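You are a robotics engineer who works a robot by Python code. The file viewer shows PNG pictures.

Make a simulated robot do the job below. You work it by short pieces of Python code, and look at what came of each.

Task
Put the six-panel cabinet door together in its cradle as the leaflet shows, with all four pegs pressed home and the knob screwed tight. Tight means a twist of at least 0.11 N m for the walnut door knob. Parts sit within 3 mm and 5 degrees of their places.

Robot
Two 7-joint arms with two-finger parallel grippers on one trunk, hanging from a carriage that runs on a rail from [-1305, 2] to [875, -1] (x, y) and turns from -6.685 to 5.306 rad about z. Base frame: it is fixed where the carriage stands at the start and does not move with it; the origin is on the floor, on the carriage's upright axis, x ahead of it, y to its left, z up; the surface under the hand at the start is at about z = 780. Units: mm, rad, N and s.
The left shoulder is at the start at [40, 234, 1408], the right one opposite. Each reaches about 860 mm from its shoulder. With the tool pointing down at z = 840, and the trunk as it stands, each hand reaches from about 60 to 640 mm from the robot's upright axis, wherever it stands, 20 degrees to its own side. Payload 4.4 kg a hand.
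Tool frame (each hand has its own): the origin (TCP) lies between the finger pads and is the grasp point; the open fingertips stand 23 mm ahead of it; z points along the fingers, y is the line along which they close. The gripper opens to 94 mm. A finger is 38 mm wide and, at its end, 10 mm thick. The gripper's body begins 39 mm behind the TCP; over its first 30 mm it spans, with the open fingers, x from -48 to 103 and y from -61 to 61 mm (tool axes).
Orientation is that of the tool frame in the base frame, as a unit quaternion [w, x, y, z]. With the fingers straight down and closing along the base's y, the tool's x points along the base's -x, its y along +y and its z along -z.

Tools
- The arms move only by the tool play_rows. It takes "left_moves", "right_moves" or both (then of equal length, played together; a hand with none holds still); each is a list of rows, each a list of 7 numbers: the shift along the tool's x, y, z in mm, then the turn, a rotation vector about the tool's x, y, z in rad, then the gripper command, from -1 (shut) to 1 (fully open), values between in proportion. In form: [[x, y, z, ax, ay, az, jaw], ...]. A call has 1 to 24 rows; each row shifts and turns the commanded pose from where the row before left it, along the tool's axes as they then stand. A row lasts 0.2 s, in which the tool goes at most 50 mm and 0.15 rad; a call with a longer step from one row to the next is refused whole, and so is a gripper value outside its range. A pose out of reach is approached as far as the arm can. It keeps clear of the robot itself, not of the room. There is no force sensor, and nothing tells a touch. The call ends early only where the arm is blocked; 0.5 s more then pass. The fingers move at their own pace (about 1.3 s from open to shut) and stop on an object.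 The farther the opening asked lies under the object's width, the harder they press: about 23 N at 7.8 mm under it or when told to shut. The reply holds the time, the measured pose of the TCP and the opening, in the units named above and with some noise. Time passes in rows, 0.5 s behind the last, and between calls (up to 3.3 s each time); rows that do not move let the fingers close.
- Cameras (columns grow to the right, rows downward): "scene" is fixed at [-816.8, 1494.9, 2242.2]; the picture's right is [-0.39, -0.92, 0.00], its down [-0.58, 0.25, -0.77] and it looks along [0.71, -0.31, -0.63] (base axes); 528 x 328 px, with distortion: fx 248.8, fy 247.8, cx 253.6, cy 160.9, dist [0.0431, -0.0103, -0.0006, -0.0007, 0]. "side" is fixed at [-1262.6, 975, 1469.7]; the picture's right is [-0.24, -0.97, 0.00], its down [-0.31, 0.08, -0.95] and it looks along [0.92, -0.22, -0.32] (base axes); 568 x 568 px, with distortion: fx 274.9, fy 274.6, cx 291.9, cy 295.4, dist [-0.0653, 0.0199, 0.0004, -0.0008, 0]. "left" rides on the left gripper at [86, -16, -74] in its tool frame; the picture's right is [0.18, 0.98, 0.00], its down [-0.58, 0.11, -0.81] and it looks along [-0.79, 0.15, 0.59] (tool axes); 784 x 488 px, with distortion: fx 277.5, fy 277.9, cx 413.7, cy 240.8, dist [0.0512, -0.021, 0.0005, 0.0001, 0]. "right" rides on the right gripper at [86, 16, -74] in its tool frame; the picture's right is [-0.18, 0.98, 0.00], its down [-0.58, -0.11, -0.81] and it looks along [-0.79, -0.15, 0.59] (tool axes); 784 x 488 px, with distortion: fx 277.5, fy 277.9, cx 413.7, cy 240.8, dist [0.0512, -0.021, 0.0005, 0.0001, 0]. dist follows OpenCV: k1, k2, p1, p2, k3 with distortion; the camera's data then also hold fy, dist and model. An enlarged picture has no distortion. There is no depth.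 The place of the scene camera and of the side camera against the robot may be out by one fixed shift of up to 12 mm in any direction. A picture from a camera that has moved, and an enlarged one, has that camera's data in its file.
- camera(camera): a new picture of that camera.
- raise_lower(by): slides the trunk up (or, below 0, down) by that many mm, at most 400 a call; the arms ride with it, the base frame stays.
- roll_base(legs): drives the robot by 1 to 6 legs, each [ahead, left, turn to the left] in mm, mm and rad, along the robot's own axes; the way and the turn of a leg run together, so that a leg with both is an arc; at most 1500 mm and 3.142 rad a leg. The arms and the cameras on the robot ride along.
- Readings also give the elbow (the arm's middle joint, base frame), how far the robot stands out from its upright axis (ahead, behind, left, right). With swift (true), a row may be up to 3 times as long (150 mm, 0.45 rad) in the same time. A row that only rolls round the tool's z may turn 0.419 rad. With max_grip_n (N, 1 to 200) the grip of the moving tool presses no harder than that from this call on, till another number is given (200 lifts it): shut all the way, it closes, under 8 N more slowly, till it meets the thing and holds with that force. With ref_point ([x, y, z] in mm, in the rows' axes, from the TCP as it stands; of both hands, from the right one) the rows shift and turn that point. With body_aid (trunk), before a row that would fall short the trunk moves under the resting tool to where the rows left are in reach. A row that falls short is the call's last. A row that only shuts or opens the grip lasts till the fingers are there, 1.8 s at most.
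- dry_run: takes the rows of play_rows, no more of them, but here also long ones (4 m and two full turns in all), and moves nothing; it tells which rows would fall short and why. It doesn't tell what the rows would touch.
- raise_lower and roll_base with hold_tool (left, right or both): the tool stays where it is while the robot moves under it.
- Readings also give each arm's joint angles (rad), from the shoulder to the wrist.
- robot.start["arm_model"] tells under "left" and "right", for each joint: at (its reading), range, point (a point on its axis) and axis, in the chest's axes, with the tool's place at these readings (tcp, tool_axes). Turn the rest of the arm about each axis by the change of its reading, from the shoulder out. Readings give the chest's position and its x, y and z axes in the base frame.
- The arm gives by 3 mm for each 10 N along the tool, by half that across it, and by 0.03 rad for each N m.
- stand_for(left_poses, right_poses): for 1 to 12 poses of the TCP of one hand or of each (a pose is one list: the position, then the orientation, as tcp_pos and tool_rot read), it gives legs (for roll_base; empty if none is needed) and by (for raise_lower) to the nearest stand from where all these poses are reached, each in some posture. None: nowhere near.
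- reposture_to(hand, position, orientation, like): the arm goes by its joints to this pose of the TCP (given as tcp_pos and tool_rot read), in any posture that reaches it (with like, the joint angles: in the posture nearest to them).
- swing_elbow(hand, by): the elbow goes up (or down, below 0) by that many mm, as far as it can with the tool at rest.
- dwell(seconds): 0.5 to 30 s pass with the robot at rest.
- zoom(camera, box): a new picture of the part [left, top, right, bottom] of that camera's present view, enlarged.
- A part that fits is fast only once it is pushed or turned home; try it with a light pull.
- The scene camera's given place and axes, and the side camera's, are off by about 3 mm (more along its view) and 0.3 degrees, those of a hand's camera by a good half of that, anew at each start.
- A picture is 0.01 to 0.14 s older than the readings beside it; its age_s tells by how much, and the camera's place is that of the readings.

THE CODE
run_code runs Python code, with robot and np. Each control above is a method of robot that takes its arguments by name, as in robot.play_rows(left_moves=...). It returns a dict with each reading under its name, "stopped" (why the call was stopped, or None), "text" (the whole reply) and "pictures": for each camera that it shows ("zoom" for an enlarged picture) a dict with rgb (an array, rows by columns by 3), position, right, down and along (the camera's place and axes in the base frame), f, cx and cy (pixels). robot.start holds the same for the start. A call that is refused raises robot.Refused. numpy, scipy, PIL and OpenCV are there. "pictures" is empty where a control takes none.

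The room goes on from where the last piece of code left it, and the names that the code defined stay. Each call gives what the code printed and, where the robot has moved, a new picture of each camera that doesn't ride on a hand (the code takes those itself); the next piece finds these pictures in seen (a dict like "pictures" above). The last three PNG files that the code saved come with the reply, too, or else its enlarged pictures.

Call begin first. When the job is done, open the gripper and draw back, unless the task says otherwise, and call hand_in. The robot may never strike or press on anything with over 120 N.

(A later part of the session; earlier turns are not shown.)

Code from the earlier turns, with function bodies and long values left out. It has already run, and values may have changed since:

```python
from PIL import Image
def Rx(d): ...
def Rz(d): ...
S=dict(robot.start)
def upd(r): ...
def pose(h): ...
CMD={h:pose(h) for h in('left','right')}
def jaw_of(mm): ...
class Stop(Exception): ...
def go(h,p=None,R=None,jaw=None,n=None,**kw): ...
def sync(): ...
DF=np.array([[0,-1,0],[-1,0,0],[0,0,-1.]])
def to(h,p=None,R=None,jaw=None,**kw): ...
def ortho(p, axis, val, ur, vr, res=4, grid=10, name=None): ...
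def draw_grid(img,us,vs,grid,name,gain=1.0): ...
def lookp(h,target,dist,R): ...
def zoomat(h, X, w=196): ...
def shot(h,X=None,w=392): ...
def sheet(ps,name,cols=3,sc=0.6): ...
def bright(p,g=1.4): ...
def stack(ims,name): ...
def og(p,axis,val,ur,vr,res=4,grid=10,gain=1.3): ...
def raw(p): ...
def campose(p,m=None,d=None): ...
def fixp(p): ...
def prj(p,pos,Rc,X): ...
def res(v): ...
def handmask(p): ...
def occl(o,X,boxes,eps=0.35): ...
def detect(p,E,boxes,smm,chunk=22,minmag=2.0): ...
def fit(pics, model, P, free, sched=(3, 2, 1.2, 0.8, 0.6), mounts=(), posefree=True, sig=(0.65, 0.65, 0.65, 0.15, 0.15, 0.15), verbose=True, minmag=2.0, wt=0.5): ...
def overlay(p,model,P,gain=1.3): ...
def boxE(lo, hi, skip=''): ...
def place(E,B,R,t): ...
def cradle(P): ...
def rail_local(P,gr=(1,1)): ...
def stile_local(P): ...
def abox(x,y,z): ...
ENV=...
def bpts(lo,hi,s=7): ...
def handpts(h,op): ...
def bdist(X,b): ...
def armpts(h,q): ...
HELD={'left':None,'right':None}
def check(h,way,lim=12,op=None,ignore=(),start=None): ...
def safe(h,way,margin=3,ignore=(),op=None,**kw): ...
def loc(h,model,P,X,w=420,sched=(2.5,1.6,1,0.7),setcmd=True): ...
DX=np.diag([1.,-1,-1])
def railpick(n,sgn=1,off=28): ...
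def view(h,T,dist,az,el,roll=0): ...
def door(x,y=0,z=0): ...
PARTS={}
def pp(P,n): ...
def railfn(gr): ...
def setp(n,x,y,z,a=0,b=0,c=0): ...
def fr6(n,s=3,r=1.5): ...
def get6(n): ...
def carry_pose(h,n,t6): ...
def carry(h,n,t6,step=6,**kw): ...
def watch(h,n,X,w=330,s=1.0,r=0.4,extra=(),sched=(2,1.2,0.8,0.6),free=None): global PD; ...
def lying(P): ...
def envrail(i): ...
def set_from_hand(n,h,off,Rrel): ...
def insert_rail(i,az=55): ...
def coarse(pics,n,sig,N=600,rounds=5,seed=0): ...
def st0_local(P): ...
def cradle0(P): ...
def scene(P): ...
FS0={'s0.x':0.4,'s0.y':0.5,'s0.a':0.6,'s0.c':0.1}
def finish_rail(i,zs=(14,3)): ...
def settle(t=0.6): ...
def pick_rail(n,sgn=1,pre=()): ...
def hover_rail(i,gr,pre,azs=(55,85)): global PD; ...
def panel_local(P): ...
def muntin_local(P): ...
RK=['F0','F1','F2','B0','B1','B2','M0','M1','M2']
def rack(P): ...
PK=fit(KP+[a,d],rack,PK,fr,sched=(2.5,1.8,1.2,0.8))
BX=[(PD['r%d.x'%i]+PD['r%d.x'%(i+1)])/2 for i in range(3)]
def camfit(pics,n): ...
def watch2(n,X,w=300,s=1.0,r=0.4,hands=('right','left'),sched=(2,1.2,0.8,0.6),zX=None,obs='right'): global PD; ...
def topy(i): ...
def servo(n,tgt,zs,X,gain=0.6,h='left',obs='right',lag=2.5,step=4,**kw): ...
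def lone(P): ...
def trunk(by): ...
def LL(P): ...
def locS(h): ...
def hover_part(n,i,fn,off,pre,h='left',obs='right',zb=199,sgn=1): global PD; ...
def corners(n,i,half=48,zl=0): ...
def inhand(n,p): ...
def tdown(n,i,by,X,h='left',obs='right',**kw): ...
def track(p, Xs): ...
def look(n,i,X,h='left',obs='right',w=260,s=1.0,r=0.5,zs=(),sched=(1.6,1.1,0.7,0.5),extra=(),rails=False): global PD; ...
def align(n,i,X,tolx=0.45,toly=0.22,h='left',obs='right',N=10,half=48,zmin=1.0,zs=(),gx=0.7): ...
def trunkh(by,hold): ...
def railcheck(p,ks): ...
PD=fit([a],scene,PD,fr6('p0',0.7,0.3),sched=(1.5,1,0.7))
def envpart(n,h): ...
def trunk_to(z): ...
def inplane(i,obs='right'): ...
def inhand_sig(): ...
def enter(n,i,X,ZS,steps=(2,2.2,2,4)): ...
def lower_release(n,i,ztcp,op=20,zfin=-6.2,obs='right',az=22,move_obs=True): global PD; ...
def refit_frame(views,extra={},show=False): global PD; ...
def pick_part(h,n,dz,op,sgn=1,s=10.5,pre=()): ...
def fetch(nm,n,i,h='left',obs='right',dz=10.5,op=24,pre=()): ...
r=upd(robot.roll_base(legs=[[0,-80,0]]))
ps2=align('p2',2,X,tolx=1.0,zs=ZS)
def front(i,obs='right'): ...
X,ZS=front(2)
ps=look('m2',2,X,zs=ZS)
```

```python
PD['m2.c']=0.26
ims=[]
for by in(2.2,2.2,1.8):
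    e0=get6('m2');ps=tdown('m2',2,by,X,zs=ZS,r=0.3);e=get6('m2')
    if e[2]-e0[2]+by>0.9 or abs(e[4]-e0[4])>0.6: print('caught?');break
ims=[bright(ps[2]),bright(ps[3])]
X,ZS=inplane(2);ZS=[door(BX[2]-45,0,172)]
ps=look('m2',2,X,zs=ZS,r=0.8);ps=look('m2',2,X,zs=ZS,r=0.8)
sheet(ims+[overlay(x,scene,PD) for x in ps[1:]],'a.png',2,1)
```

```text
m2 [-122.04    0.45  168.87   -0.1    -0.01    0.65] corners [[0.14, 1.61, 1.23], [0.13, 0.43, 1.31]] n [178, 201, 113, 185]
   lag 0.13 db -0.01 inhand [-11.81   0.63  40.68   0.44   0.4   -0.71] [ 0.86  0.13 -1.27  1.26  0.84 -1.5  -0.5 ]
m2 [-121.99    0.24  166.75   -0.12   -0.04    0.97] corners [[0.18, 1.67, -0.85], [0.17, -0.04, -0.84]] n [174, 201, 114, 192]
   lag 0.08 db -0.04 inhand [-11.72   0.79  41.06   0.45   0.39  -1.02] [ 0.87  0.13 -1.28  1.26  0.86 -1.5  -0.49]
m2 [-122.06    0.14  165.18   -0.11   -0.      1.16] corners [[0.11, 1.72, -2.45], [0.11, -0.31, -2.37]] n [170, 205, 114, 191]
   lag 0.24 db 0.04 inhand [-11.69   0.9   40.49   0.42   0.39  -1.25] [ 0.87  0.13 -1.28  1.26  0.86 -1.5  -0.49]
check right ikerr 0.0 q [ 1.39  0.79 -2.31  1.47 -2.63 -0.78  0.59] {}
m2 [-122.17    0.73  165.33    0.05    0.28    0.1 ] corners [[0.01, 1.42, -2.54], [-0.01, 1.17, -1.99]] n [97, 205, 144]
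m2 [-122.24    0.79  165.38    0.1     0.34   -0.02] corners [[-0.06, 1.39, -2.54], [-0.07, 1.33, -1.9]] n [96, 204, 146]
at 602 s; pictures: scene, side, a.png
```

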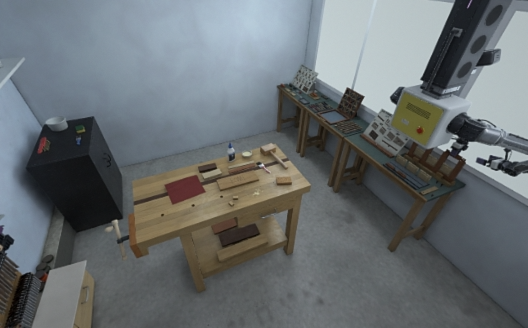

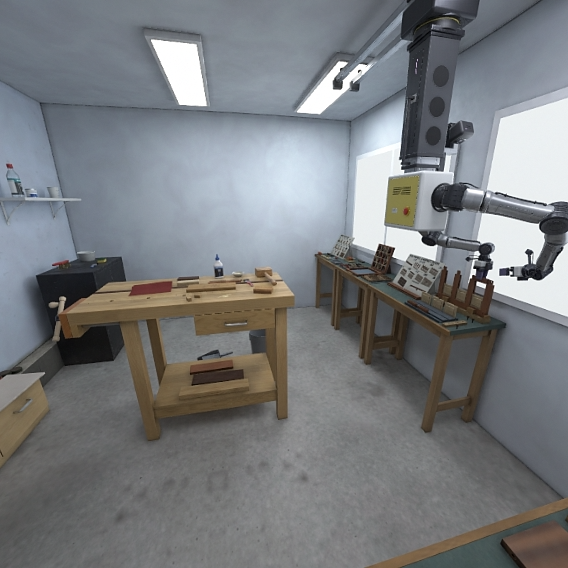

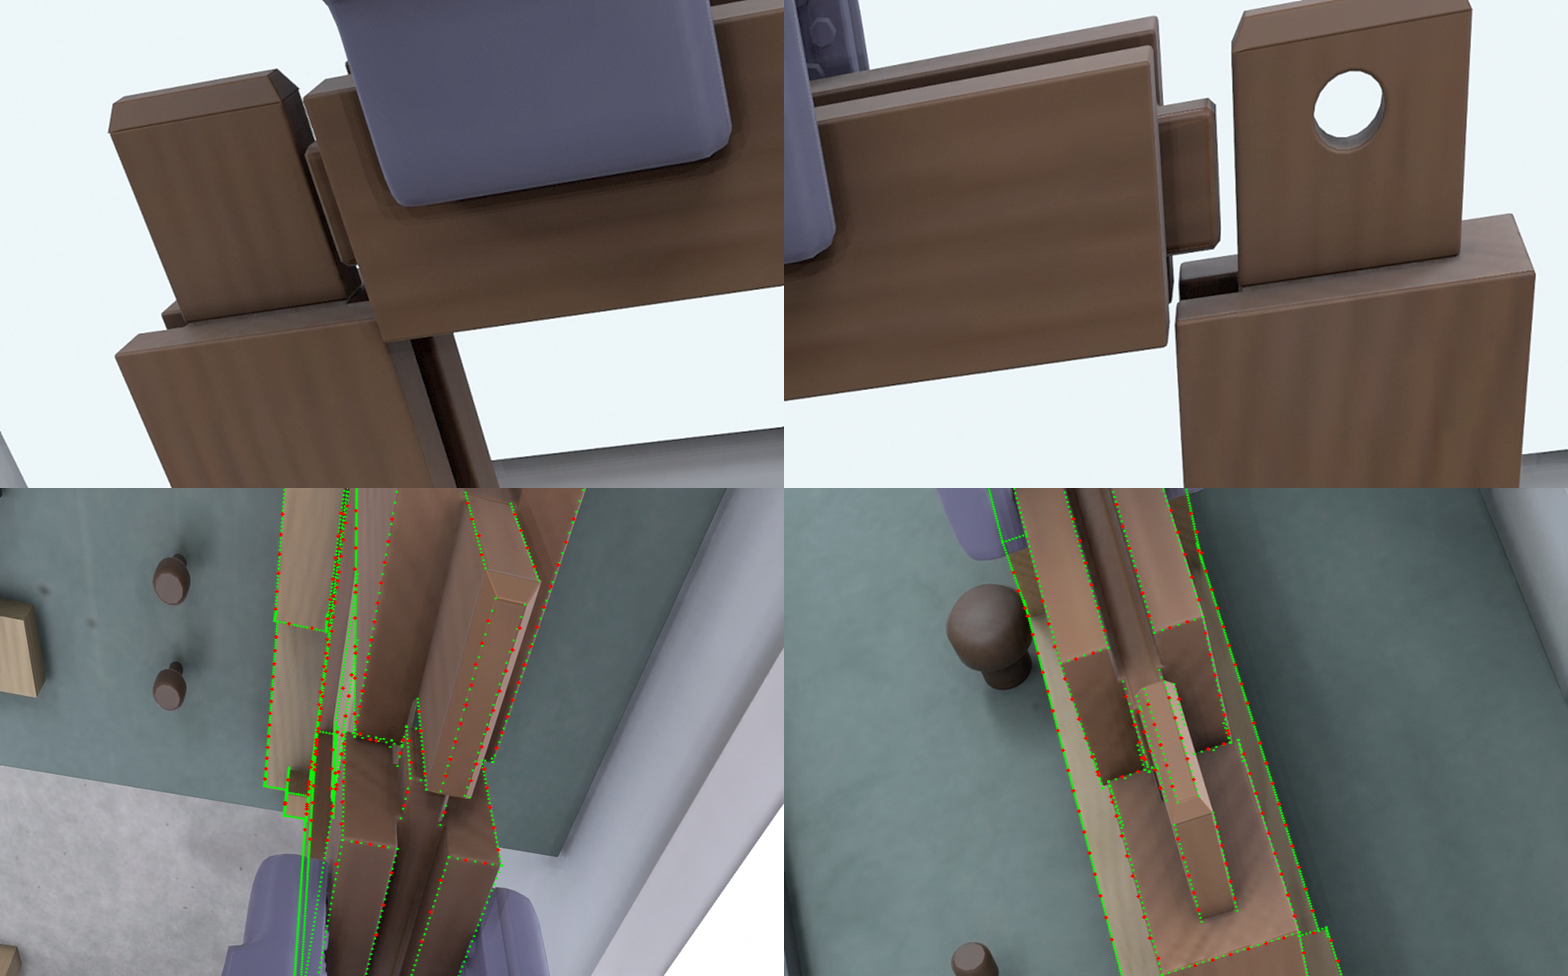

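```python
def enter_m(n,i,X,ZS,zend=-12):
    ims=[]
    while corners(n,i)[:,2].mean()>zend:
        c=corners(n,i)
        if c[:,2].min()>-6.3 and np.abs(c[:,1]).max()>0.42: align(n,i,X,tolx=1.0,zs=ZS,zmin=-6)
        e0=get6(n);by=2.2 if c[:,2].mean()>-9 else 3.5;ps=tdown(n,i,by,X,zs=ZS,r=0.3);e=get6(n)
        ims+=[overlay(ps[2],scene,PD,1.2),overlay(ps[1],scene,PD,1.2)]
        if e[2]-e0[2]+by>1.0 or abs(e[4]-e0[4])>0.9: sheet(ims[-4:],'b.png',2,0.9);raise Stop('caught?')
    sheet(ims[-2:],'b.png',2,0.9);return ps
ps=align('m2',2,X,tolx=1.0,zs=ZS,zmin=-6)
ps=enter_m('m2',2,X,ZS)
```

```text
m2 [-122.21    0.79  165.36    0.09    0.32   -0.01] corners [[-0.03, 1.39, -2.54], [-0.05, 1.33, -1.93]] n [96, 204, 145]
    move [ 0.   -0.95  0.    0.    0.    0.  ]
m2 [-122.66   -0.07  165.31    0.17    0.35   -0.02] corners [[-0.47, 0.52, -2.62], [-0.49, 0.46, -1.95]] n [96, 205, 144]
    move [ 0.   -0.34  0.    0.    0.    0.  ]
m2 [-122.14   -1.35  165.24    0.23    0.37    0.05] corners [[0.04, -0.7, -2.7], [0.02, -0.88, -2.0]] n [98, 205, 144]
    move [0.   0.55 0.   0.   0.   0.  ]
m2 [-122.12   -1.06  164.94    0.13    0.34   -0.05] corners [[0.06, -0.5, -2.98], [0.04, -0.5, -2.33]] n [91, 187, 125]
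    move [0.   0.35 0.   0.   0.   0.  ]
m2 [-122.19   -1.03  165.04    0.14    0.33    0.07] corners [[-0.01, -0.36, -2.87], [-0.03, -0.56, -2.24]] n [88, 185, 125]
    move [0.   0.32 0.   0.   0.   0.  ]
m2 [-121.46   -0.9   166.15    0.16    0.32   -0.06] corners [[0.72, -0.34, -1.74], [0.7, -0.33, -1.13]] n [87, 191, 124]
    move [-0.5   0.23  0.    0.    0.    0.  ]
m2 [-122.63    0.42  165.62    0.15    0.32   -0.03] corners [[-0.45, 1.0, -2.28], [-0.47, 0.96, -1.67]] n [97, 202, 145]
    move [ 0.   -0.69  0.    0.    0.    0.  ]
m2 [-122.64    0.48  164.45    0.2     0.34   -0.04] corners [[-0.45, 1.06, -3.47], [-0.47, 1.04, -2.82]] n [94, 203, 142]
    move [ 0.   -0.73  0.    0.    0.    0.  ]
m2 [-122.64    0.46  164.46    0.21    0.35   -0.05] corners [[-0.46, 1.02, -3.47], [-0.47, 1.02, -2.81]] n [94, 203, 142]
    move [ 0.   -0.72  0.    0.    0.    0.  ]
m2 [-123.06   -0.41  164.44    0.27    0.39   -0.04] corners [[-0.88, 0.17, -3.53], [-0.9, 0.15, -2.79]] n [97, 206, 144]
m2 [-122.68   -0.28  162.35    0.34    0.36   -0.03] corners [[-0.5, 0.3, -5.59], [-0.52, 0.26, -4.9]] n [93, 205, 139]
   lag 0.11 db -0.03 inhand [-11.65   0.05  40.56   0.81  -0.02   0.04] [ 0.88  0.13 -1.28  1.25  0.86 -1.49 -0.5 ]
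m2 [-122.72   -0.23  160.14    0.36    0.42   -0.03] corners [[-0.53, 0.35, -7.84], [-0.55, 0.3, -7.06]] n [96, 200, 139]
   lag -0.01 db 0.05 inhand [-11.63   0.07  40.52   0.87  -0.03  -0.03] [ 0.88  0.13 -1.29  1.25  0.86 -1.5  -0.49]
m2 [-122.84   -0.12  158.04    0.37    0.46   -0.02] corners [[-0.65, 0.47, -9.98], [-0.67, 0.4, -9.12]] n [94, 204, 137]
   lag 0.10 db 0.05 inhand [-11.8    0.1   40.7    0.92  -0.09  -0.07] [ 0.88  0.13 -1.29  1.25  0.86 -1.49 -0.5 ]
m2 [-122.83   -0.22  154.4     0.38    0.41    0.01] corners [[-0.64, 0.38, -13.58], [-0.65, 0.26, -12.81]] n [87, 206, 133]
   lag -0.14 db -0.05 inhand [-11.67   0.13  40.54   0.95   0.    -0.15] [ 0.87  0.12 -1.28  1.25  0.86 -1.49 -0.5 ]
at 617 s; pictures: scene, side, b.png
```

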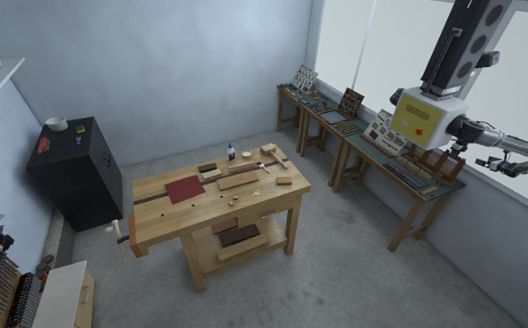

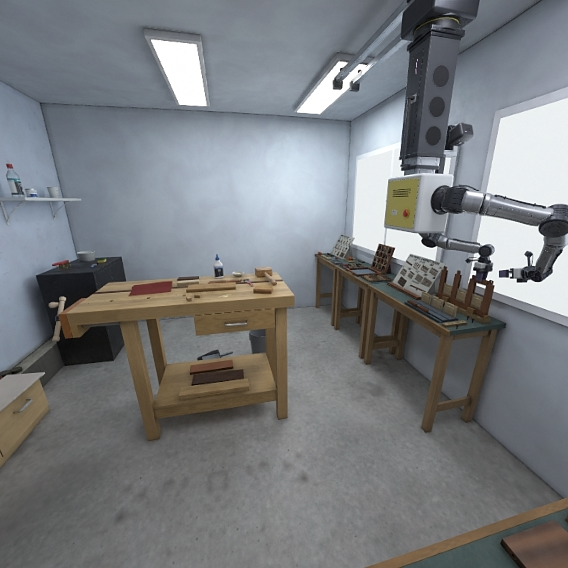

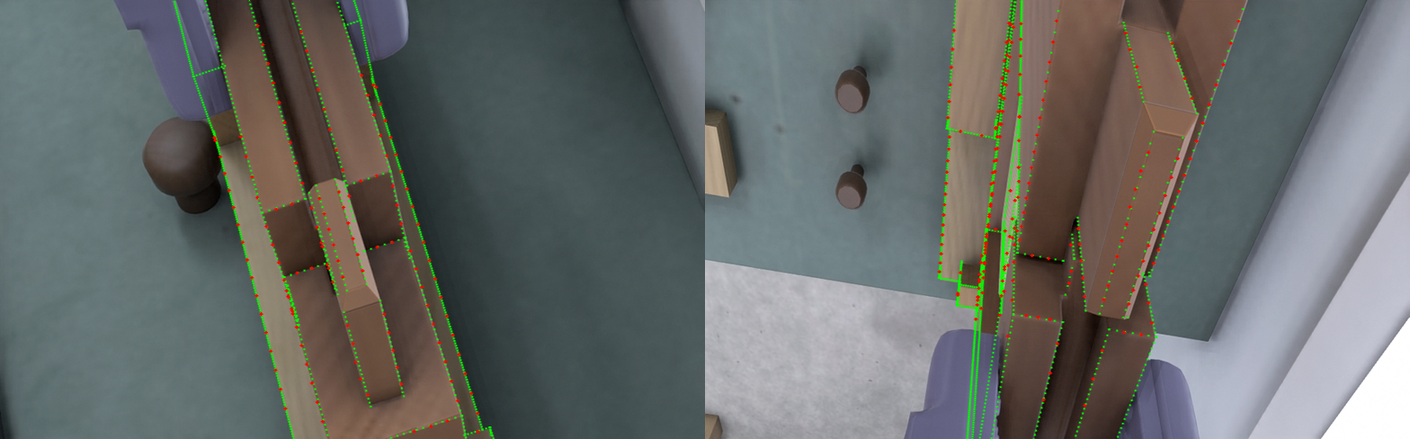

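```python
def lower(n,i,zpart,obs='right',az=22,move_obs=True,zc=150,fine=False):
    global PD
    if move_obs: safe(obs,[view(obs,door(BX[i],0,190),290,55,40),view(obs,door(BX[i],0,zc),300,az,15)],quiet=True);settle()
    X=door(BX[i],0,zc);first=True;exp=None
    while True:
        a=fixp(shot(obs,X,330));camfit([a],n);PD=fit([a],scene,PD,fr6(n,0.7,0.3),sched=(2,1.2,0.7),verbose=False)
        rc=railcheck(a,(i,i+1));e=get6(n);z0=pose('left')[0][2];print(pose('left')[0],e,np.array(rc),len(a['obs']),'' if exp is None else 'lag %.2f'%(e[2]-exp))
        if max(map(abs,rc))>1.0 or abs(e[4])>1.8 or (exp is not None and e[2]-exp>1.2): Image.fromarray(overlay(a,scene,PD)).save('a.png');raise Stop('touch?')
        rem=e[2]-zpart
        if rem<0.6: break
        if not fine and (abs(e[0]-BX[i])>0.9 or abs(e[4])>0.7):
            carry('left',n,(e[0]+0.7*(BX[i]-e[0]),e[1],e[2],e[3],0.4*e[4],e[5]),step=1,quiet=True)
        by=min(rem,2.2 if fine else (12 if first else 22));first=False
        trunkh(-by,obs);PD[n+'.z']-=by;exp=PD[n+'.z'];settle()
    return a
def release(n,i,op,zfin,obs='right',rise=1075):
    global PD
    go('left',jaw=jaw_of(op),quiet=True);HELD['left']=None;settle(1)
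    trunkh(max(20,rise-pose('left')[0][2]),obs);settle()
    Xf=door(BX[i],0,zfin+(14 if n[0]=='m' else 45))
    a=fixp(shot(obs,Xf,330));z=shot(obs,Xf,170)
    setp(n,BX[i],0,zfin);camfit([a],n);coarse([a],n,(0.3,0.2,3,0.2,1,0.1));PD=fit([a],scene,PD,fr6(n,0.7,0.3),sched=(1.5,1,0.7))
    sheet([overlay(a,scene,PD),bright(z)],'a.png',2,1);envpart(n,27.9 if n[0]=='m' else 82.6)
lower('m2',2,78.5,zc=125)
a=lower('m2',2,72.5,move_obs=False,zc=110,fine=True)
print(pose('left')[0]);Image.fromarray(overlay(a,scene,PD)).save('b.png')
release('m2',2,36,69.6)
```

```text
check right ikerr 0.0 q [ 0.1   0.58 -1.28  1.51 -1.95 -1.03 -0.72] {}
[   2.7 -517.3 1044.4] [-122.82   -0.28  154.43    0.41    0.34    0.06] [ 0.04 -0.23] 345 
[   3.3 -517.  1032.8] [-122.57   -0.44  142.67    0.36    0.26    0.08] [ 0.09 -0.21] 336 lag 0.24
[   3.3 -516.8 1010.6] [-122.41   -0.55  120.58    0.32    0.23    0.08] [ 0.11 -0.24] 320 lag -0.09
[   3.2 -516.   988.6] [-122.28   -0.53   98.41    0.26    0.22    0.08] [ 0.19 -0.23] 307 lag -0.17
[   2.7 -515.8  968.2] [-122.18   -0.63   78.41    0.2     0.2     0.07] [ 0.14 -0.21] 283 lag -0.09
[   2.7 -515.8  968.2] [-122.14   -0.74   78.34    0.15    0.18    0.07] [ 0.12 -0.22] 300 
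[   2.9 -515.8  966.6] [-122.06   -0.91   76.26    0.1     0.15    0.08] [ 0.1  -0.17] 299 lag 0.12
[   2.7 -516.3  964.1] [-122.01   -0.96   74.      0.05    0.15    0.1 ] [ 0.14 -0.16] 296 lag -0.07
[   3.3 -516.6  962.4] [-121.99   -1.14   72.54    0.      0.15    0.1 ] [ 0.03 -0.09] 296 lag 0.04
[   3.3 -516.6  962.4]
coarse [-121.7     0.23   69.77    0.11    0.06    0.09] 454.4462735186961
n [367] med mm [0.11]
{'m2.x': '-122.00±0.34', 'm2.y': '-0.07±0.53', 'm2.z': '69.74±0.26', 'm2.a': '0.11±0.27', 'm2.b': '0.04±0.19', 'm2.c': '0.18±0.26'}
at 635 s; pictures: scene, side, b.png, a.png
```

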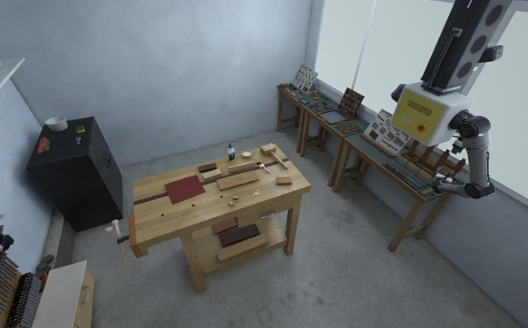

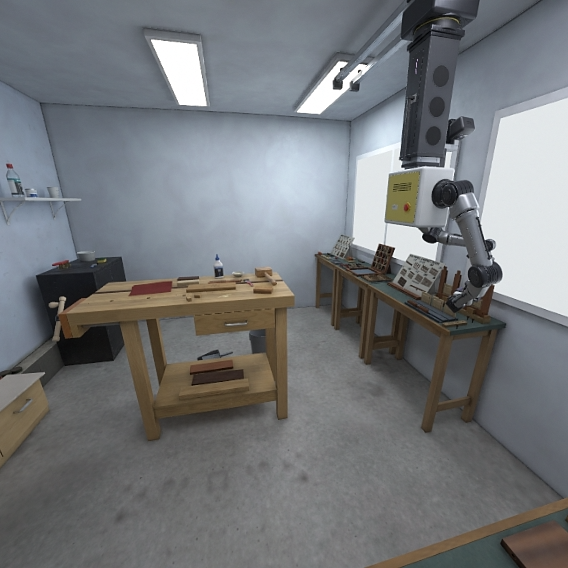

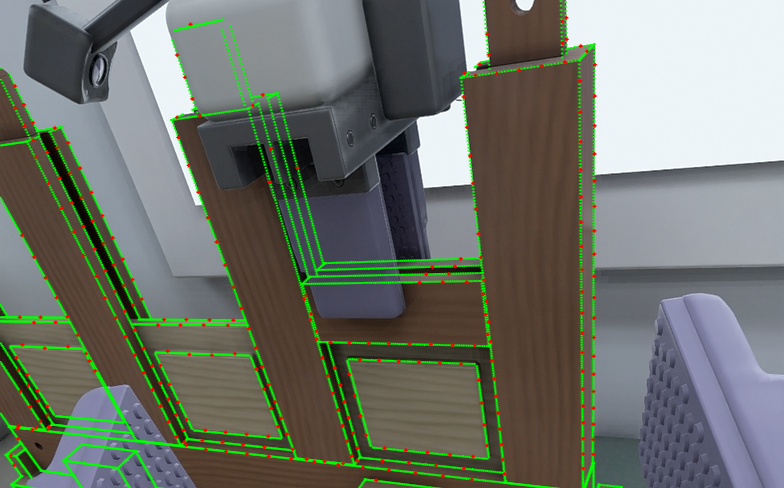

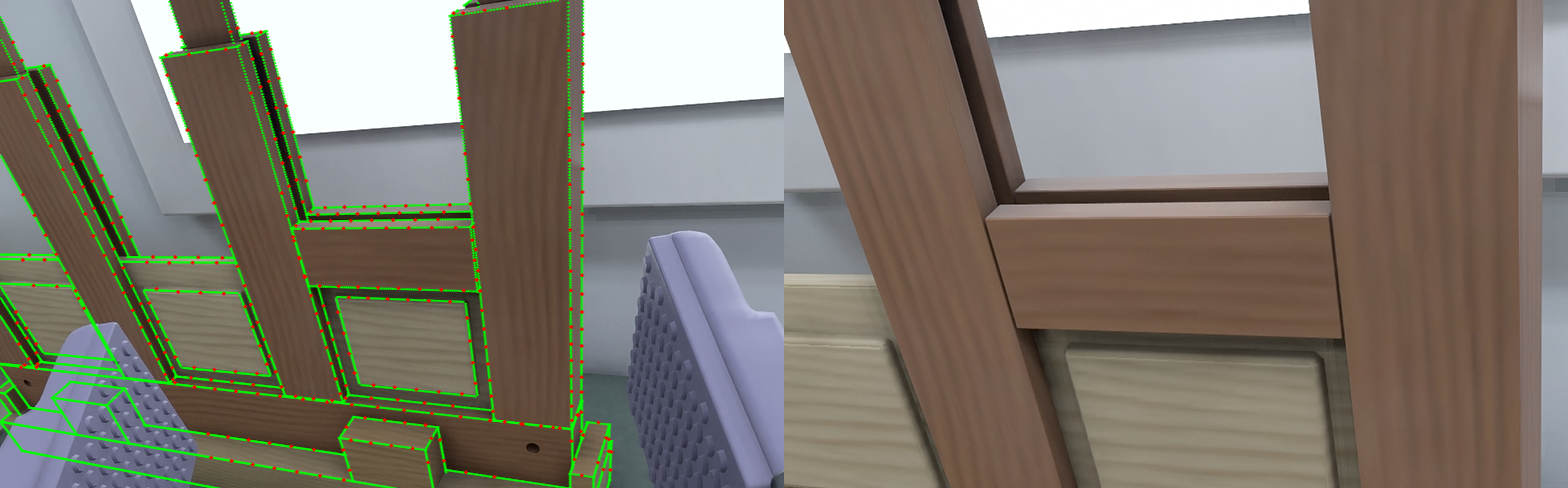

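```python
def alignx(n,i,X,ZS,tol=0.2,N=10):
    for k in range(N):
        c0=PD[n+'.c'];ps=look(n,i,X,zs=ZS,r=0.3);PD[n+'.c']=c0;c=corners(n,i);ex=c[:,0].mean();e=get6(n)
        if abs(ex)<tol and abs(e[4])<0.45: return ps
        t=e.copy();t[0]-=0.7*ex
        if abs(e[4])>0.3: t[4]*=0.4
        if c[:,2].min()<1.2: t[2]+=1
        print('    move',t-e);go('left',*carry_pose('left',n,t),n=2,quiet=True);settle(0.5);setp(n,*(e+0.7*(t-e)))
    raise Stop('not aligned')
def body_in(n,i,X,ZS):
    c0=PD[n+'.c']
    while corners(n,i)[:,2].max()>-1.6:
        c=corners(n,i)
        if c[:,2].min()>1.0 and abs(c[:,0].mean())>0.33: alignx(n,i,X,ZS);c=corners(n,i)
        by=min(2.2,c[:,2].max()+2.2);e0=get6(n);ps=tdown(n,i,by,X,zs=ZS,r=0.3);PD[n+'.c']=c0;e=get6(n)
        if e[2]-e0[2]+by>0.9 or abs(e[4]-e0[4])>0.6: sheet([bright(ps[2]),bright(ps[3])],'a.png',2,1);raise Stop('caught?')
    return ps
def muntin_start(nm,n,i):
    trunk_to(1497)
    safe('left',[((door(BX[i])[0]+50,-380,1120),DX)],quiet=True)
    refit_frame([('right',door(BX[i],0,100),340,20,22,460),('right',door(BX[i],0,130),300,55,38,460)])
    safe('right',[((door(BX[i])[0]-260,-330,1090),Rz(30)@Rx(-75)@DF)],quiet=True)
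    ps=fetch(nm,n,i,dz=12,op=36)
    ps=servo(n,(BX[i],topy(i),0),(190,178,171),door(BX[i],0,185),gain=0.7)
    X,ZS=front(i);ps=alignx(n,i,X,ZS);ps=body_in(n,i,X,ZS)
    sheet([bright(ps[2]),bright(ps[3])],'a.png',2,1)
muntin_start('M1','m1',1)
```

```text
check left ikerr 0.0 q [ 0.73  0.67 -1.24  2.08  0.9  -1.66 -0.28] {('finger', 't2'): (3.6, [20.0, -504.0, 1068.0])}
check right ikerr 0.0 q [ 0.08  0.39 -1.36  1.54 -1.73 -1.01 -1.07] {}
check right ikerr 0.0 q [ 0.52  0.72 -1.39  1.75 -1.62 -0.19 -0.8 ] {}
r0 [184.38  -0.05   0.14   0.07   0.18   0.44]
r1 [61.66  0.04  0.1   0.06  0.02 -0.24]
r2 [-60.97  -0.29   0.32   0.03  -0.02  -0.13]
s0 [ 0.09  0.01  0.   -1.07  0.    0.13]
r3 [-183.89   -0.04    0.16    0.21   -0.      0.24]
p0 [122.1   -0.47  -6.2   -0.31   0.31  -0.18]
p1 [ 0.12 -0.29 -6.26 -0.28  0.3   0.23]
p2 [-122.51   -0.74   -6.13   -0.19    0.02    0.14]
m2 [-122.     -0.07   69.74    0.11    0.04    0.18]
BX [ 123.31    0.35 -122.46] med [0.13, 0.14]
check right ikerr 0.0 q [ 0.26  0.99 -1.38  2.12 -1.15 -0.7  -1.31] {}
check left ikerr 0.0 q [ 0.39  0.63 -1.45  1.89  0.47 -1.33 -0.2 ] {}
check left ikerr 0.0 q [ 0.34  0.53 -1.47  1.57  0.43 -1.12 -0.27] {}
check left ikerr 0.0 q [ 0.33  0.49 -1.48  1.48  0.43 -1.06 -0.28] {('finger', 'rack'): (7.1, [159.0, -252.0, 826.0]), ('finger', 'M1'): (7.0, [159.0, -252.0, 838.0])}
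  over [ 1.16 -0.71 23.72]
  over [ 1.14  0.23 24.59]
  over [-2.21 -0.45 24.69]
  over [ 0.95  0.16 24.52]
opening 21.3
check left ikerr 0.0 q [ 0.46  0.69 -1.41  2.16  0.56 -1.54 -0.13] {}
check right ikerr 0.0 q [ 0.53  0.61 -1.54  1.58 -1.96 -0.62 -0.48] {}
check left ikerr 0.0 q [ 0.86  0.43 -1.19  1.55  0.94 -1.59 -0.55] {}
left at [ 124.4 -515.8 1089.6] err [-0.71  1.24  1.09] [-0.46  0.23  0.11] open 21.3 q [ 0.85  0.43 -1.21  1.53  0.92 -1.55 -0.56] t 665.0
init m1 [ -0.22   0.79 200.44  -0.46   0.23   0.2 ]
coarse [  1.48   1.09 198.96  -0.18   0.14  -0.03] 860.8571573065781
n [241, 176] med mm [0.1, 0.18]
{'m1.x': '1.43±0.25', 'm1.y': '1.05±0.17', 'm1.z': '199.06±0.16', 'm1.a': '-0.44±0.35', 'm1.b': '0.19±0.19', 'm1.c': '0.15±0.14'}
n [236, 169] med mm [0.1, 0.22]
{'m1.x': '1.24±0.24', 'm1.y': '-0.91±0.16', 'm1.z': '190.17±0.16', 'm1.a': '-0.11±0.28', 'm1.b': '0.00±0.18', 'm1.c': '0.06±0.13'}
n [224, 167] med mm [0.1, 0.25]
{'m1.x': '0.23±0.25', 'm1.y': '-0.18±0.15', 'm1.z': '178.14±0.16', 'm1.a': '-0.12±0.28', 'm1.b': '0.06±0.19', 'm1.c': '0.15±0.14'}
n [214, 161] med mm [0.1, 0.13]
{'m1.x': '0.35±0.26', 'm1.y': '-0.25±0.15', 'm1.z': '170.93±0.17', 'm1.a': '0.01±0.28', 'm1.b': '0.17±0.20', 'm1.c': '-0.04±0.14'}
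check right ikerr 0.0 q [ 0.15  0.05 -1.22  1.19 -1.84 -1.12 -1.04] {}
m1 [  0.24  -0.35 170.36   0.03   0.14   0.  ] corners [[-0.18, -0.27, 2.74], [-0.04, 0.06, 2.76]] n [170, 223, 124, 162]
m1 [  0.15  -0.27 168.19   0.05   0.12  -0.  ] corners [[-0.27, -0.19, 0.59], [-0.13, 0.14, 0.57]] n [167, 219, 119, 178]
   lag 0.02 db -0.02 inhand [-9.63  0.71 41.38  0.1  -0.19 -0.66] [ 0.83  0.4  -1.23  1.45  0.9  -1.5  -0.59]
m1 [  0.37  -0.24 165.99   0.06   0.09   0.06] corners [[-0.05, -0.11, -1.58], [0.09, 0.11, -1.66]] n [164, 218, 113, 177]
   lag 0.00 db -0.04 inhand [-9.81  0.76 41.41  0.13 -0.1  -0.73] [ 0.83  0.4  -1.24  1.46  0.91 -1.5  -0.59]
m1 [  0.45  -0.25 165.97   0.07   0.1    0.05] corners [[0.03, -0.13, -1.62], [0.17, 0.11, -1.67]] n [163, 218, 114, 176]
   lag 0.60 db 0.02 inhand [-9.81  0.74 41.38  0.14 -0.11 -0.7 ] [ 0.83  0.4  -1.24  1.46  0.91 -1.5  -0.59]
at 674 s; pictures: scene, side, a.png
```

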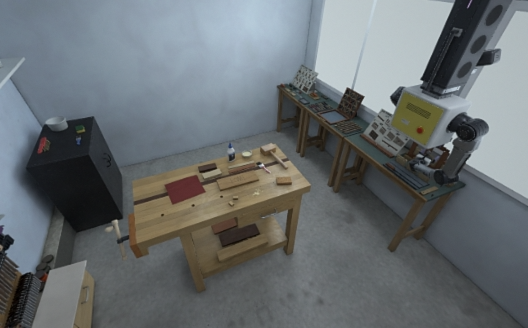

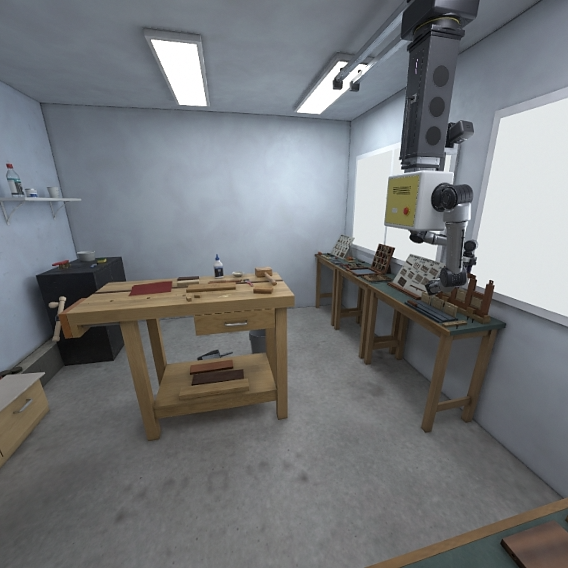

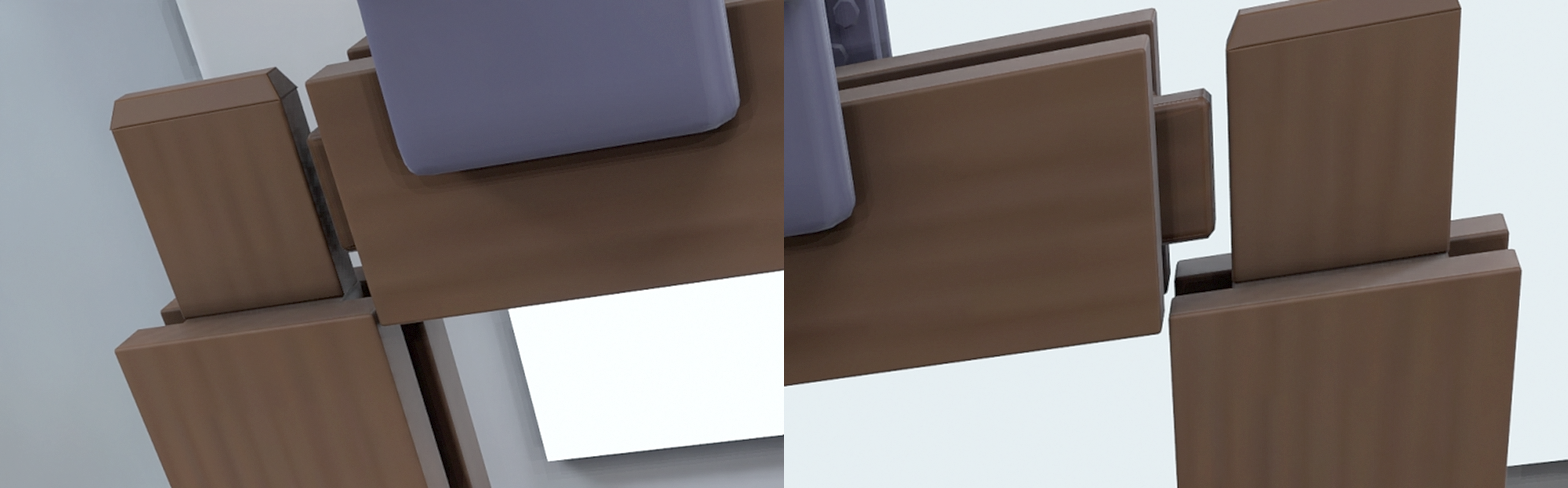

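```python
PD['s0.a']=0;FS0={'s0.x':0.3,'s0.y':0.3,'s0.c':0.05}
def muntin_finish(n,i):
    X,ZS=inplane(i);ZS=[door(BX[i]-45,0,172)]
    ps=look(n,i,X,zs=ZS,r=0.8)
    ps=align(n,i,X,tolx=1.0,zs=ZS,zmin=-6,toly=0.25,N=16)
    ps=enter_m(n,i,X,ZS)
    lower(n,i,78.5,zc=125)
    zmin=max(69.9,962.3-(pose('left')[0][2]-get6(n)[2]))
    a=lower(n,i,zmin,move_obs=False,zc=110,fine=True)
    release(n,i,36,69.6,rise=1090)
muntin_finish('m1',1)
```

```text
check right ikerr 0.0 q [ 0.72  0.69 -1.23  1.54 -0.79  0.58 -1.58] {}
m1 [  0.56   0.19 165.45   0.7    0.15  -0.31] corners [[0.14, 0.01, -2.17], [0.28, 0.86, -2.15]] n [146, 226, 227]
m1 [  0.57   0.22 165.43   0.76   0.14  -0.33] corners [[0.15, 0.02, -2.19], [0.29, 0.9, -2.18]] n [143, 227, 216]
    move [ 0.   -0.32  0.    0.    0.    0.32]
m1 [  0.54   0.23 165.23   0.62   0.17  -0.04] corners [[0.12, 0.28, -2.41], [0.26, 0.68, -2.35]] n [141, 230, 229]
    move [ 0.   -0.33  0.    0.    0.    0.14]
m1 [  0.51   0.25 165.24   0.62   0.19  -0.05] corners [[0.09, 0.29, -2.41], [0.23, 0.69, -2.32]] n [142, 230, 230]
    move [ 0.   -0.34  0.    0.    0.    0.15]
m1 [  1.18  -0.91 165.55   0.95   0.03  -0.03] corners [[0.77, -0.85, -1.97], [0.9, -0.48, -2.15]] n [152, 219, 242]
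    move [-0.58  0.47  0.    0.    0.    0.13]
m1 [  0.44  -0.81 165.83   0.56  -0.     0.64] corners [[0.01, -0.2, -1.66], [0.16, -0.94, -1.89]] n [150, 227, 247]
    move [ 0.    0.4   0.    0.    0.   -0.27]
m1 [ -0.02  -0.88 164.85   0.18   0.13   0.23] corners [[-0.43, -0.61, -2.75], [-0.29, -0.67, -2.76]] n [142, 225, 240]
    move [0.   0.45 0.   0.   0.   0.  ]
m1 [  0.28  -0.98 165.4    0.14   0.23   0.22] corners [[-0.14, -0.72, -2.29], [-0.0, -0.75, -2.12]] n [146, 226, 244]
    move [0.   0.51 0.   0.   0.   0.  ]
m1 [  0.06   0.48 165.32   0.36   0.08   0.12] corners [[-0.36, 0.65, -2.25], [-0.22, 0.78, -2.33]] n [140, 231, 213]
    move [ 0.  -0.5  0.   0.   0.   0. ]
m1 [  0.73   0.25 165.28   0.55   0.18   0.01] corners [[0.31, 0.34, -2.37], [0.45, 0.65, -2.29]] n [144, 226, 232]
    move [ 0.   -0.34  0.    0.    0.    0.  ]
m1 [  0.87   0.29 165.28   0.57   0.12   0.02] corners [[0.45, 0.38, -2.33], [0.59, 0.68, -2.35]] n [144, 228, 235]
    move [ 0.   -0.37  0.    0.    0.    0.  ]
m1 [ -0.     0.47 164.86   0.52   0.1    0.11] corners [[-0.42, 0.63, -2.72], [-0.28, 0.79, -2.78]] n [137, 229, 208]
    move [ 0.  -0.5  0.   0.   0.   0. ]
m1 [  0.47   0.14 165.08   0.5    0.18  -0.03] corners [[0.05, 0.19, -2.57], [0.18, 0.57, -2.5]] n [140, 227, 230]
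    move [ 0.   -0.27  0.    0.    0.    0.14]
m1 [  0.52  -0.83 164.54   0.53   0.14   0.14] corners [[0.1, -0.64, -3.07], [0.24, -0.54, -3.06]] n [145, 222, 243]
    move [0.   0.41 0.   0.   0.   0.  ]
m1 [ -0.31  -0.51 165.63   0.25   0.18   0.17] corners [[-0.72, -0.3, -2.02], [-0.59, -0.25, -1.95]] n [148, 227, 250]
    move [0.   0.19 0.   0.   0.   0.  ]
m1 [ -0.38  -0.4  165.72   0.41   0.21   0.06] corners [[-0.79, -0.28, -1.95], [-0.66, -0.04, -1.82]] n [150, 227, 249]
m1 [ -0.12  -0.02 163.04   0.53   0.24   0.  ] corners [[-0.54, 0.05, -4.66], [-0.4, 0.39, -4.48]] n [146, 228, 248]
   lag -0.48 db 0.03 inhand [-9.46  0.19 41.22  0.32 -0.25  0.09] [ 0.83  0.4  -1.23  1.46  0.91 -1.5  -0.58]
m1 [ -0.29   0.02 161.12   0.6    0.25  -0.  ] corners [[-0.7, 0.09, -6.6], [-0.57, 0.42, -6.4]] n [147, 230, 240]
   lag 0.28 db 0.01 inhand [-9.5   0.19 41.3   0.38 -0.27  0.05] [ 0.83  0.4  -1.23  1.45  0.91 -1.5  -0.58]
m1 [ -0.26  -0.03 159.1    0.64   0.21   0.09] corners [[-0.68, 0.12, -8.58], [-0.55, 0.3, -8.45]] n [147, 230, 240]
   lag 0.18 db -0.04 inhand [-9.82  0.3  41.78  0.44 -0.3  -0.02] [ 0.83  0.4  -1.23  1.46  0.91 -1.5  -0.58]
m1 [ -0.28   0.1  156.94   0.58   0.22   0.09] corners [[-0.7, 0.23, -10.75], [-0.57, 0.42, -10.6]] n [143, 227, 234]
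   lag 0.04 db 0.01 inhand [-9.49  0.17 41.22  0.35 -0.29 -0.03] [ 0.83  0.4  -1.23  1.45  0.91 -1.5  -0.58]
m1 [ -0.04  -0.15 153.17   0.81   0.21   0.09] corners [[-0.46, -0.02, -14.51], [-0.33, 0.17, -14.38]] n [140, 228, 235]
   lag -0.27 db -0.01 inhand [-9.45  0.07 41.18  0.58 -0.25 -0.04] [ 0.83  0.4  -1.23  1.45  0.91 -1.5  -0.58]
check right ikerr 0.0 q [ 0.18  0.33 -1.42  1.4  -1.82 -1.08 -0.92] {}
[ 123.2 -517.4 1043.7] [  0.15  -0.23 153.55   0.74   0.27   0.12] [-0.   -0.01] 403 
[ 123.8 -518.5 1031.7] [  0.3   -0.41 141.44   0.7    0.27   0.11] [ 0.02 -0.02] 400 lag -0.11
[ 122.5 -515.9 1010.3] [  0.44  -0.4  119.58   0.66   0.21   0.14] [ 0.07 -0.02] 386 lag 0.15
[ 124.1 -516.3  989.2] [ 0.47 -0.49 97.74  0.6   0.15  0.14] [ 0.03 -0.03] 364 lag 0.16
[ 123.2 -516.9  969.6] [ 0.56 -0.62 78.6   0.56  0.11  0.15] [0.04 0.01] 339 lag 0.10
[ 123.2 -516.9  969.6] [ 0.6  -0.71 78.58  0.53  0.08  0.17] [0.04 0.04] 343 
[ 124.  -517.4  966.6] [ 0.59 -0.75 76.17  0.48  0.06  0.18] [0.04 0.03] 346 lag -0.21
[ 124.3 -516.9  966.1] [ 0.64 -0.82 73.97  0.44  0.05  0.2 ] [0.07 0.05] 348 lag 0.00
[ 123.6 -517.1  963.9] [ 0.65 -0.84 71.57  0.4   0.04  0.21] [0.05 0.03] 347 lag -0.21
coarse [ 0.14 -0.12 69.85 -0.05  0.76  0.02] 452.32997733266654
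n [423] med mm [0.11]
{'m1.x': '0.17±0.33', 'm1.y': '-0.22±0.51', 'm1.z': '69.64±0.24', 'm1.a': '-0.09±0.27', 'm1.b': '0.48±0.19', 'm1.c': '-0.03±0.25'}
at 717 s; pictures: scene, side, b.png, a.png
```

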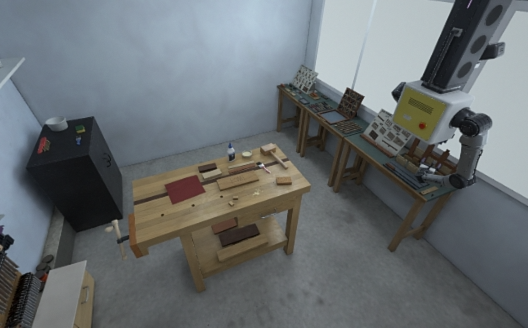

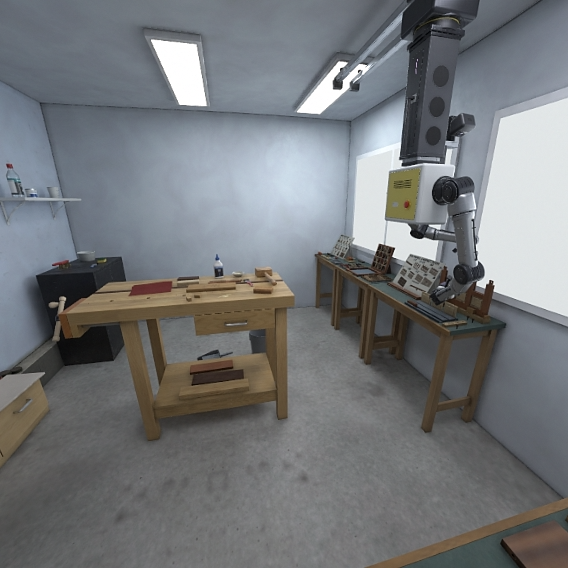

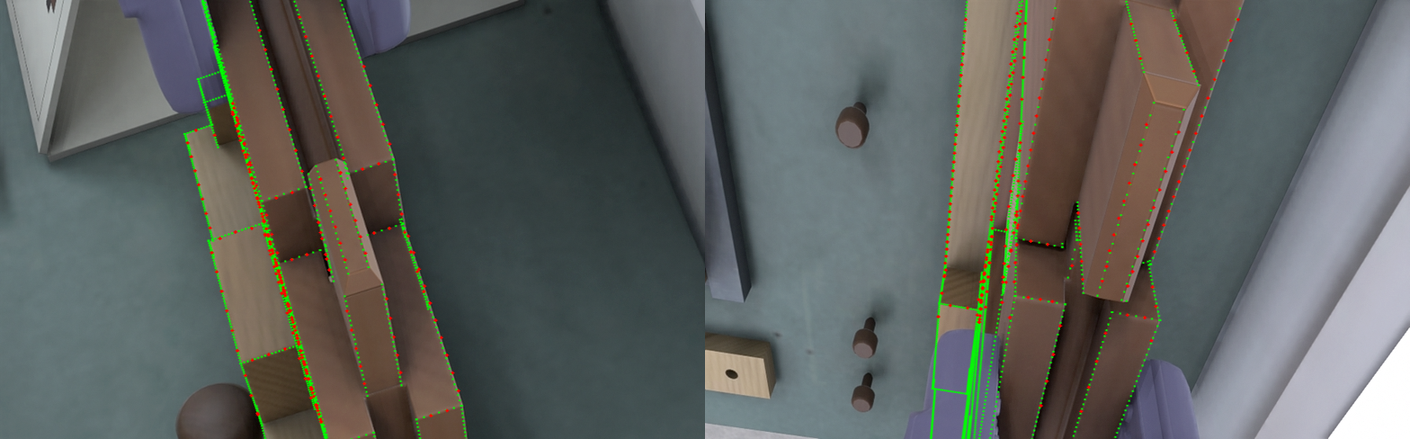

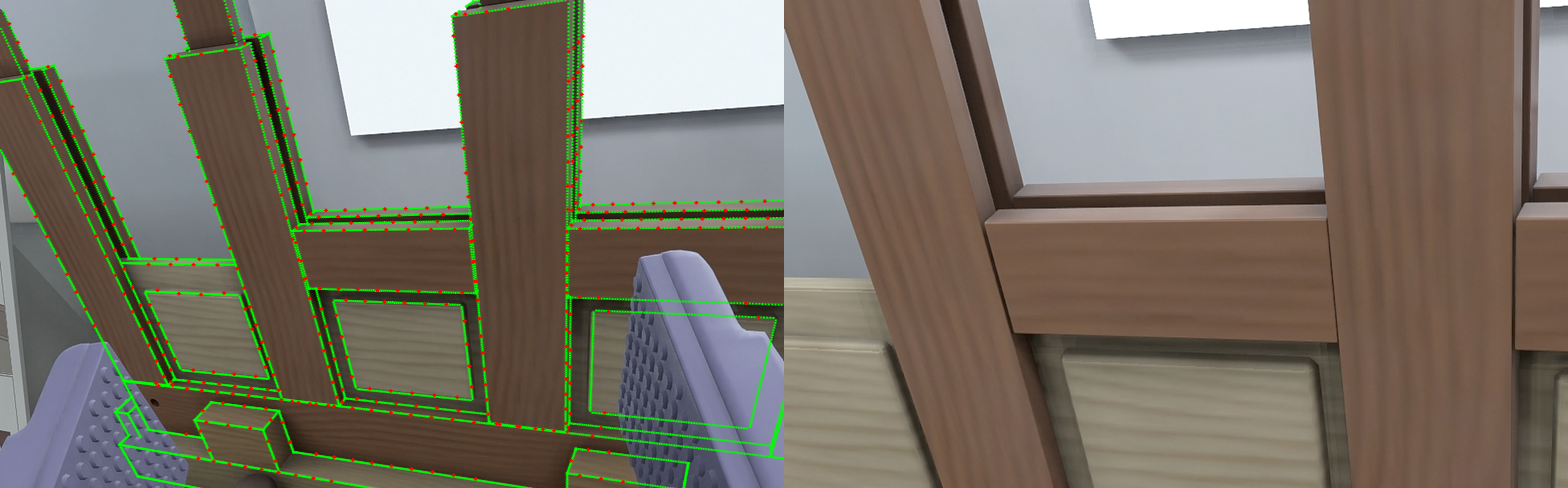

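```python
def roll_to(x):
    r=upd(robot.roll_base(legs=[[0,float(x-S['robot x, y, heading'][0]),0]]));print(r['stopped'],S['robot x, y, heading']);settle();sync()
sync();safe('left',[((150,-380,1130),DX)],quiet=True);safe('right',[((-60,-300,1060),Rz(22)@Rx(-90)@DF)],quiet=True)
roll_to(120)
muntin_start('M0','m0',0)
```

```text
check left ikerr 0.0 q [ 0.7   0.62 -1.25  2.03  0.86 -1.65 -0.28] {}
check right ikerr 0.0 q [ 0.12  0.64 -1.41  1.8  -1.6  -0.99 -1.11] {}
None [123.4, -3.5, -1.6]
check left ikerr 0.0 q [ 0.69  0.76 -1.2   2.11  0.91 -1.63 -0.34] {}
check right ikerr 0.0 q [ 0.13  0.31 -1.44  1.49 -1.67 -1.07 -1.11] {}
check right ikerr 0.0 q [ 0.54  0.64 -1.43  1.74 -1.32 -0.22 -1.1 ] {}
r0 [184.42  -0.11   0.12   0.08   0.1    0.51]
r1 [61.61  0.11  0.14  0.17  0.03 -0.21]
r2 [-61.42  -0.18   0.33   0.18   0.03  -0.11]
s0 [ 0.14 -0.12  0.    0.    0.    0.14]
r3 [-183.89   -0.04    0.16    0.21   -0.      0.24]
p0 [122.1   -0.47  -6.2   -0.31   0.31  -0.18]
p1 [ 0.12 -0.29 -6.26 -0.28  0.3   0.23]
p2 [-122.51   -0.74   -6.13   -0.19    0.02    0.14]
m2 [-122.     -0.07   69.74    0.11    0.04    0.18]
m1 [ 0.17 -0.22 69.64 -0.09  0.48 -0.03]
BX [ 123.2     0.18 -122.62] med [0.16, 0.13]
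check right ikerr 0.0 q [ 0.37  0.91 -1.52  2.12 -1.07 -0.8  -1.38] {}
check left ikerr 0.0 q [ 0.36  0.69 -1.41  1.91  0.47 -1.31 -0.24] {}
check left ikerr 0.0 q [ 0.31  0.58 -1.43  1.59  0.43 -1.1  -0.31] {}
check left ikerr 0.0 q [ 0.31  0.54 -1.45  1.5   0.44 -1.04 -0.32] {('finger', 'rack'): (7.1, [271.0, -252.0, 826.0]), ('finger', 'M0'): (7.0, [271.0, -252.0, 838.0])}
  over [ 1.54  1.33 23.16]
  over [ 1.63 -0.74 21.63]
  over [-0.26 -0.6  23.28]
opening 21.0
check left ikerr 0.0 q [ 0.42  0.75 -1.37  2.19  0.56 -1.52 -0.18] {}
check right ikerr 0.0 q [ 0.57  0.54 -1.61  1.57 -1.83 -0.65 -0.6 ] {}
check left ikerr 0.0 q [ 0.85  0.51 -1.18  1.6   0.96 -1.58 -0.59] {}
left at [ 245.3 -516.1 1090.6] err [-2.66  1.13  2.09] [-0.11 -0.   -0.11] open 21.0 q [ 0.83  0.5  -1.18  1.57  0.94 -1.56 -0.6 ] t 748.9
init m0 [120.54   1.07 200.99  -0.23  -0.    -0.03]
coarse [121.28   0.82 202.04   0.27   0.42   0.16] 889.0124641369213
n [155, 140] med mm [0.07, 0.14]
{'m0.x': '121.28±0.26', 'm0.y': '0.59±0.18', 'm0.z': '201.93±0.17', 'm0.a': '0.03±0.36', 'm0.b': '0.15±0.20', 'm0.c': '0.08±0.15'}
n [146, 137] med mm [0.07, 0.14]
{'m0.x': '122.51±0.25', 'm0.y': '1.05±0.16', 'm0.z': '189.41±0.17', 'm0.a': '-0.12±0.28', 'm0.b': '0.10±0.19', 'm0.c': '0.18±0.14'}
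n [136, 134] med mm [0.08, 0.12]
{'m0.x': '123.94±0.25', 'm0.y': '0.76±0.15', 'm0.z': '177.96±0.17', 'm0.a': '0.13±0.28', 'm0.b': '-0.02±0.19', 'm0.c': '0.09±0.14'}
n [127, 136] med mm [0.08, 0.15]
{'m0.x': '122.55±0.28', 'm0.y': '-0.25±0.16', 'm0.z': '170.69±0.18', 'm0.a': '0.27±0.29', 'm0.b': '0.09±0.21', 'm0.c': '0.10±0.15'}
check right ikerr 0.0 q [ 0.22 -0.02 -1.34  1.1  -1.73 -1.21 -1.06] {}
m0 [122.36  -0.08 170.55   0.58   0.07   0.29] corners [[-1.05, 0.63, 2.94], [-0.65, 0.13, 3.07]] n [176, 174, 127, 164]
    move [0.6 0.  0.  0.  0.  0. ]
m0 [123.3   -0.41 170.41   0.69   0.08   0.24] corners [[-0.11, 0.25, 2.8], [0.3, -0.17, 2.95]] n [171, 174, 121, 165]
m0 [124.2   -0.76 168.28   0.74   0.1    0.22] corners [[0.78, -0.13, 0.65], [1.2, -0.49, 0.83]] n [171, 174, 118, 178]
   lag 0.07 db 0.02 inhand [-10.67   0.42  39.2    0.45  -0.33  -0.43] [ 0.8   0.47 -1.19  1.49  0.91 -1.5  -0.64]
m0 [124.11  -0.58 166.58   0.7   -0.04   0.15] corners [[0.71, -0.0, -0.93], [1.11, -0.27, -0.98]] n [148, 180, 99, 151]
   lag 0.50 db -0.14 inhand [-10.82   0.37  40.31   0.72  -0.31  -0.31] [ 0.81  0.47 -1.19  1.49  0.91 -1.5  -0.63]
m0 [123.99  -0.31 165.59   0.66  -0.25   0.1 ] corners [[0.58, 0.23, -1.74], [0.99, 0.05, -2.16]] n [131, 126, 99, 130]
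   lag 0.28 db -0.22 inhand [-11.39  -1.88  41.85   0.28  -0.17  -0.29] [ 0.81  0.48 -1.2   1.49  0.92 -1.5  -0.63]
at 759 s; pictures: scene, side, a.png
```

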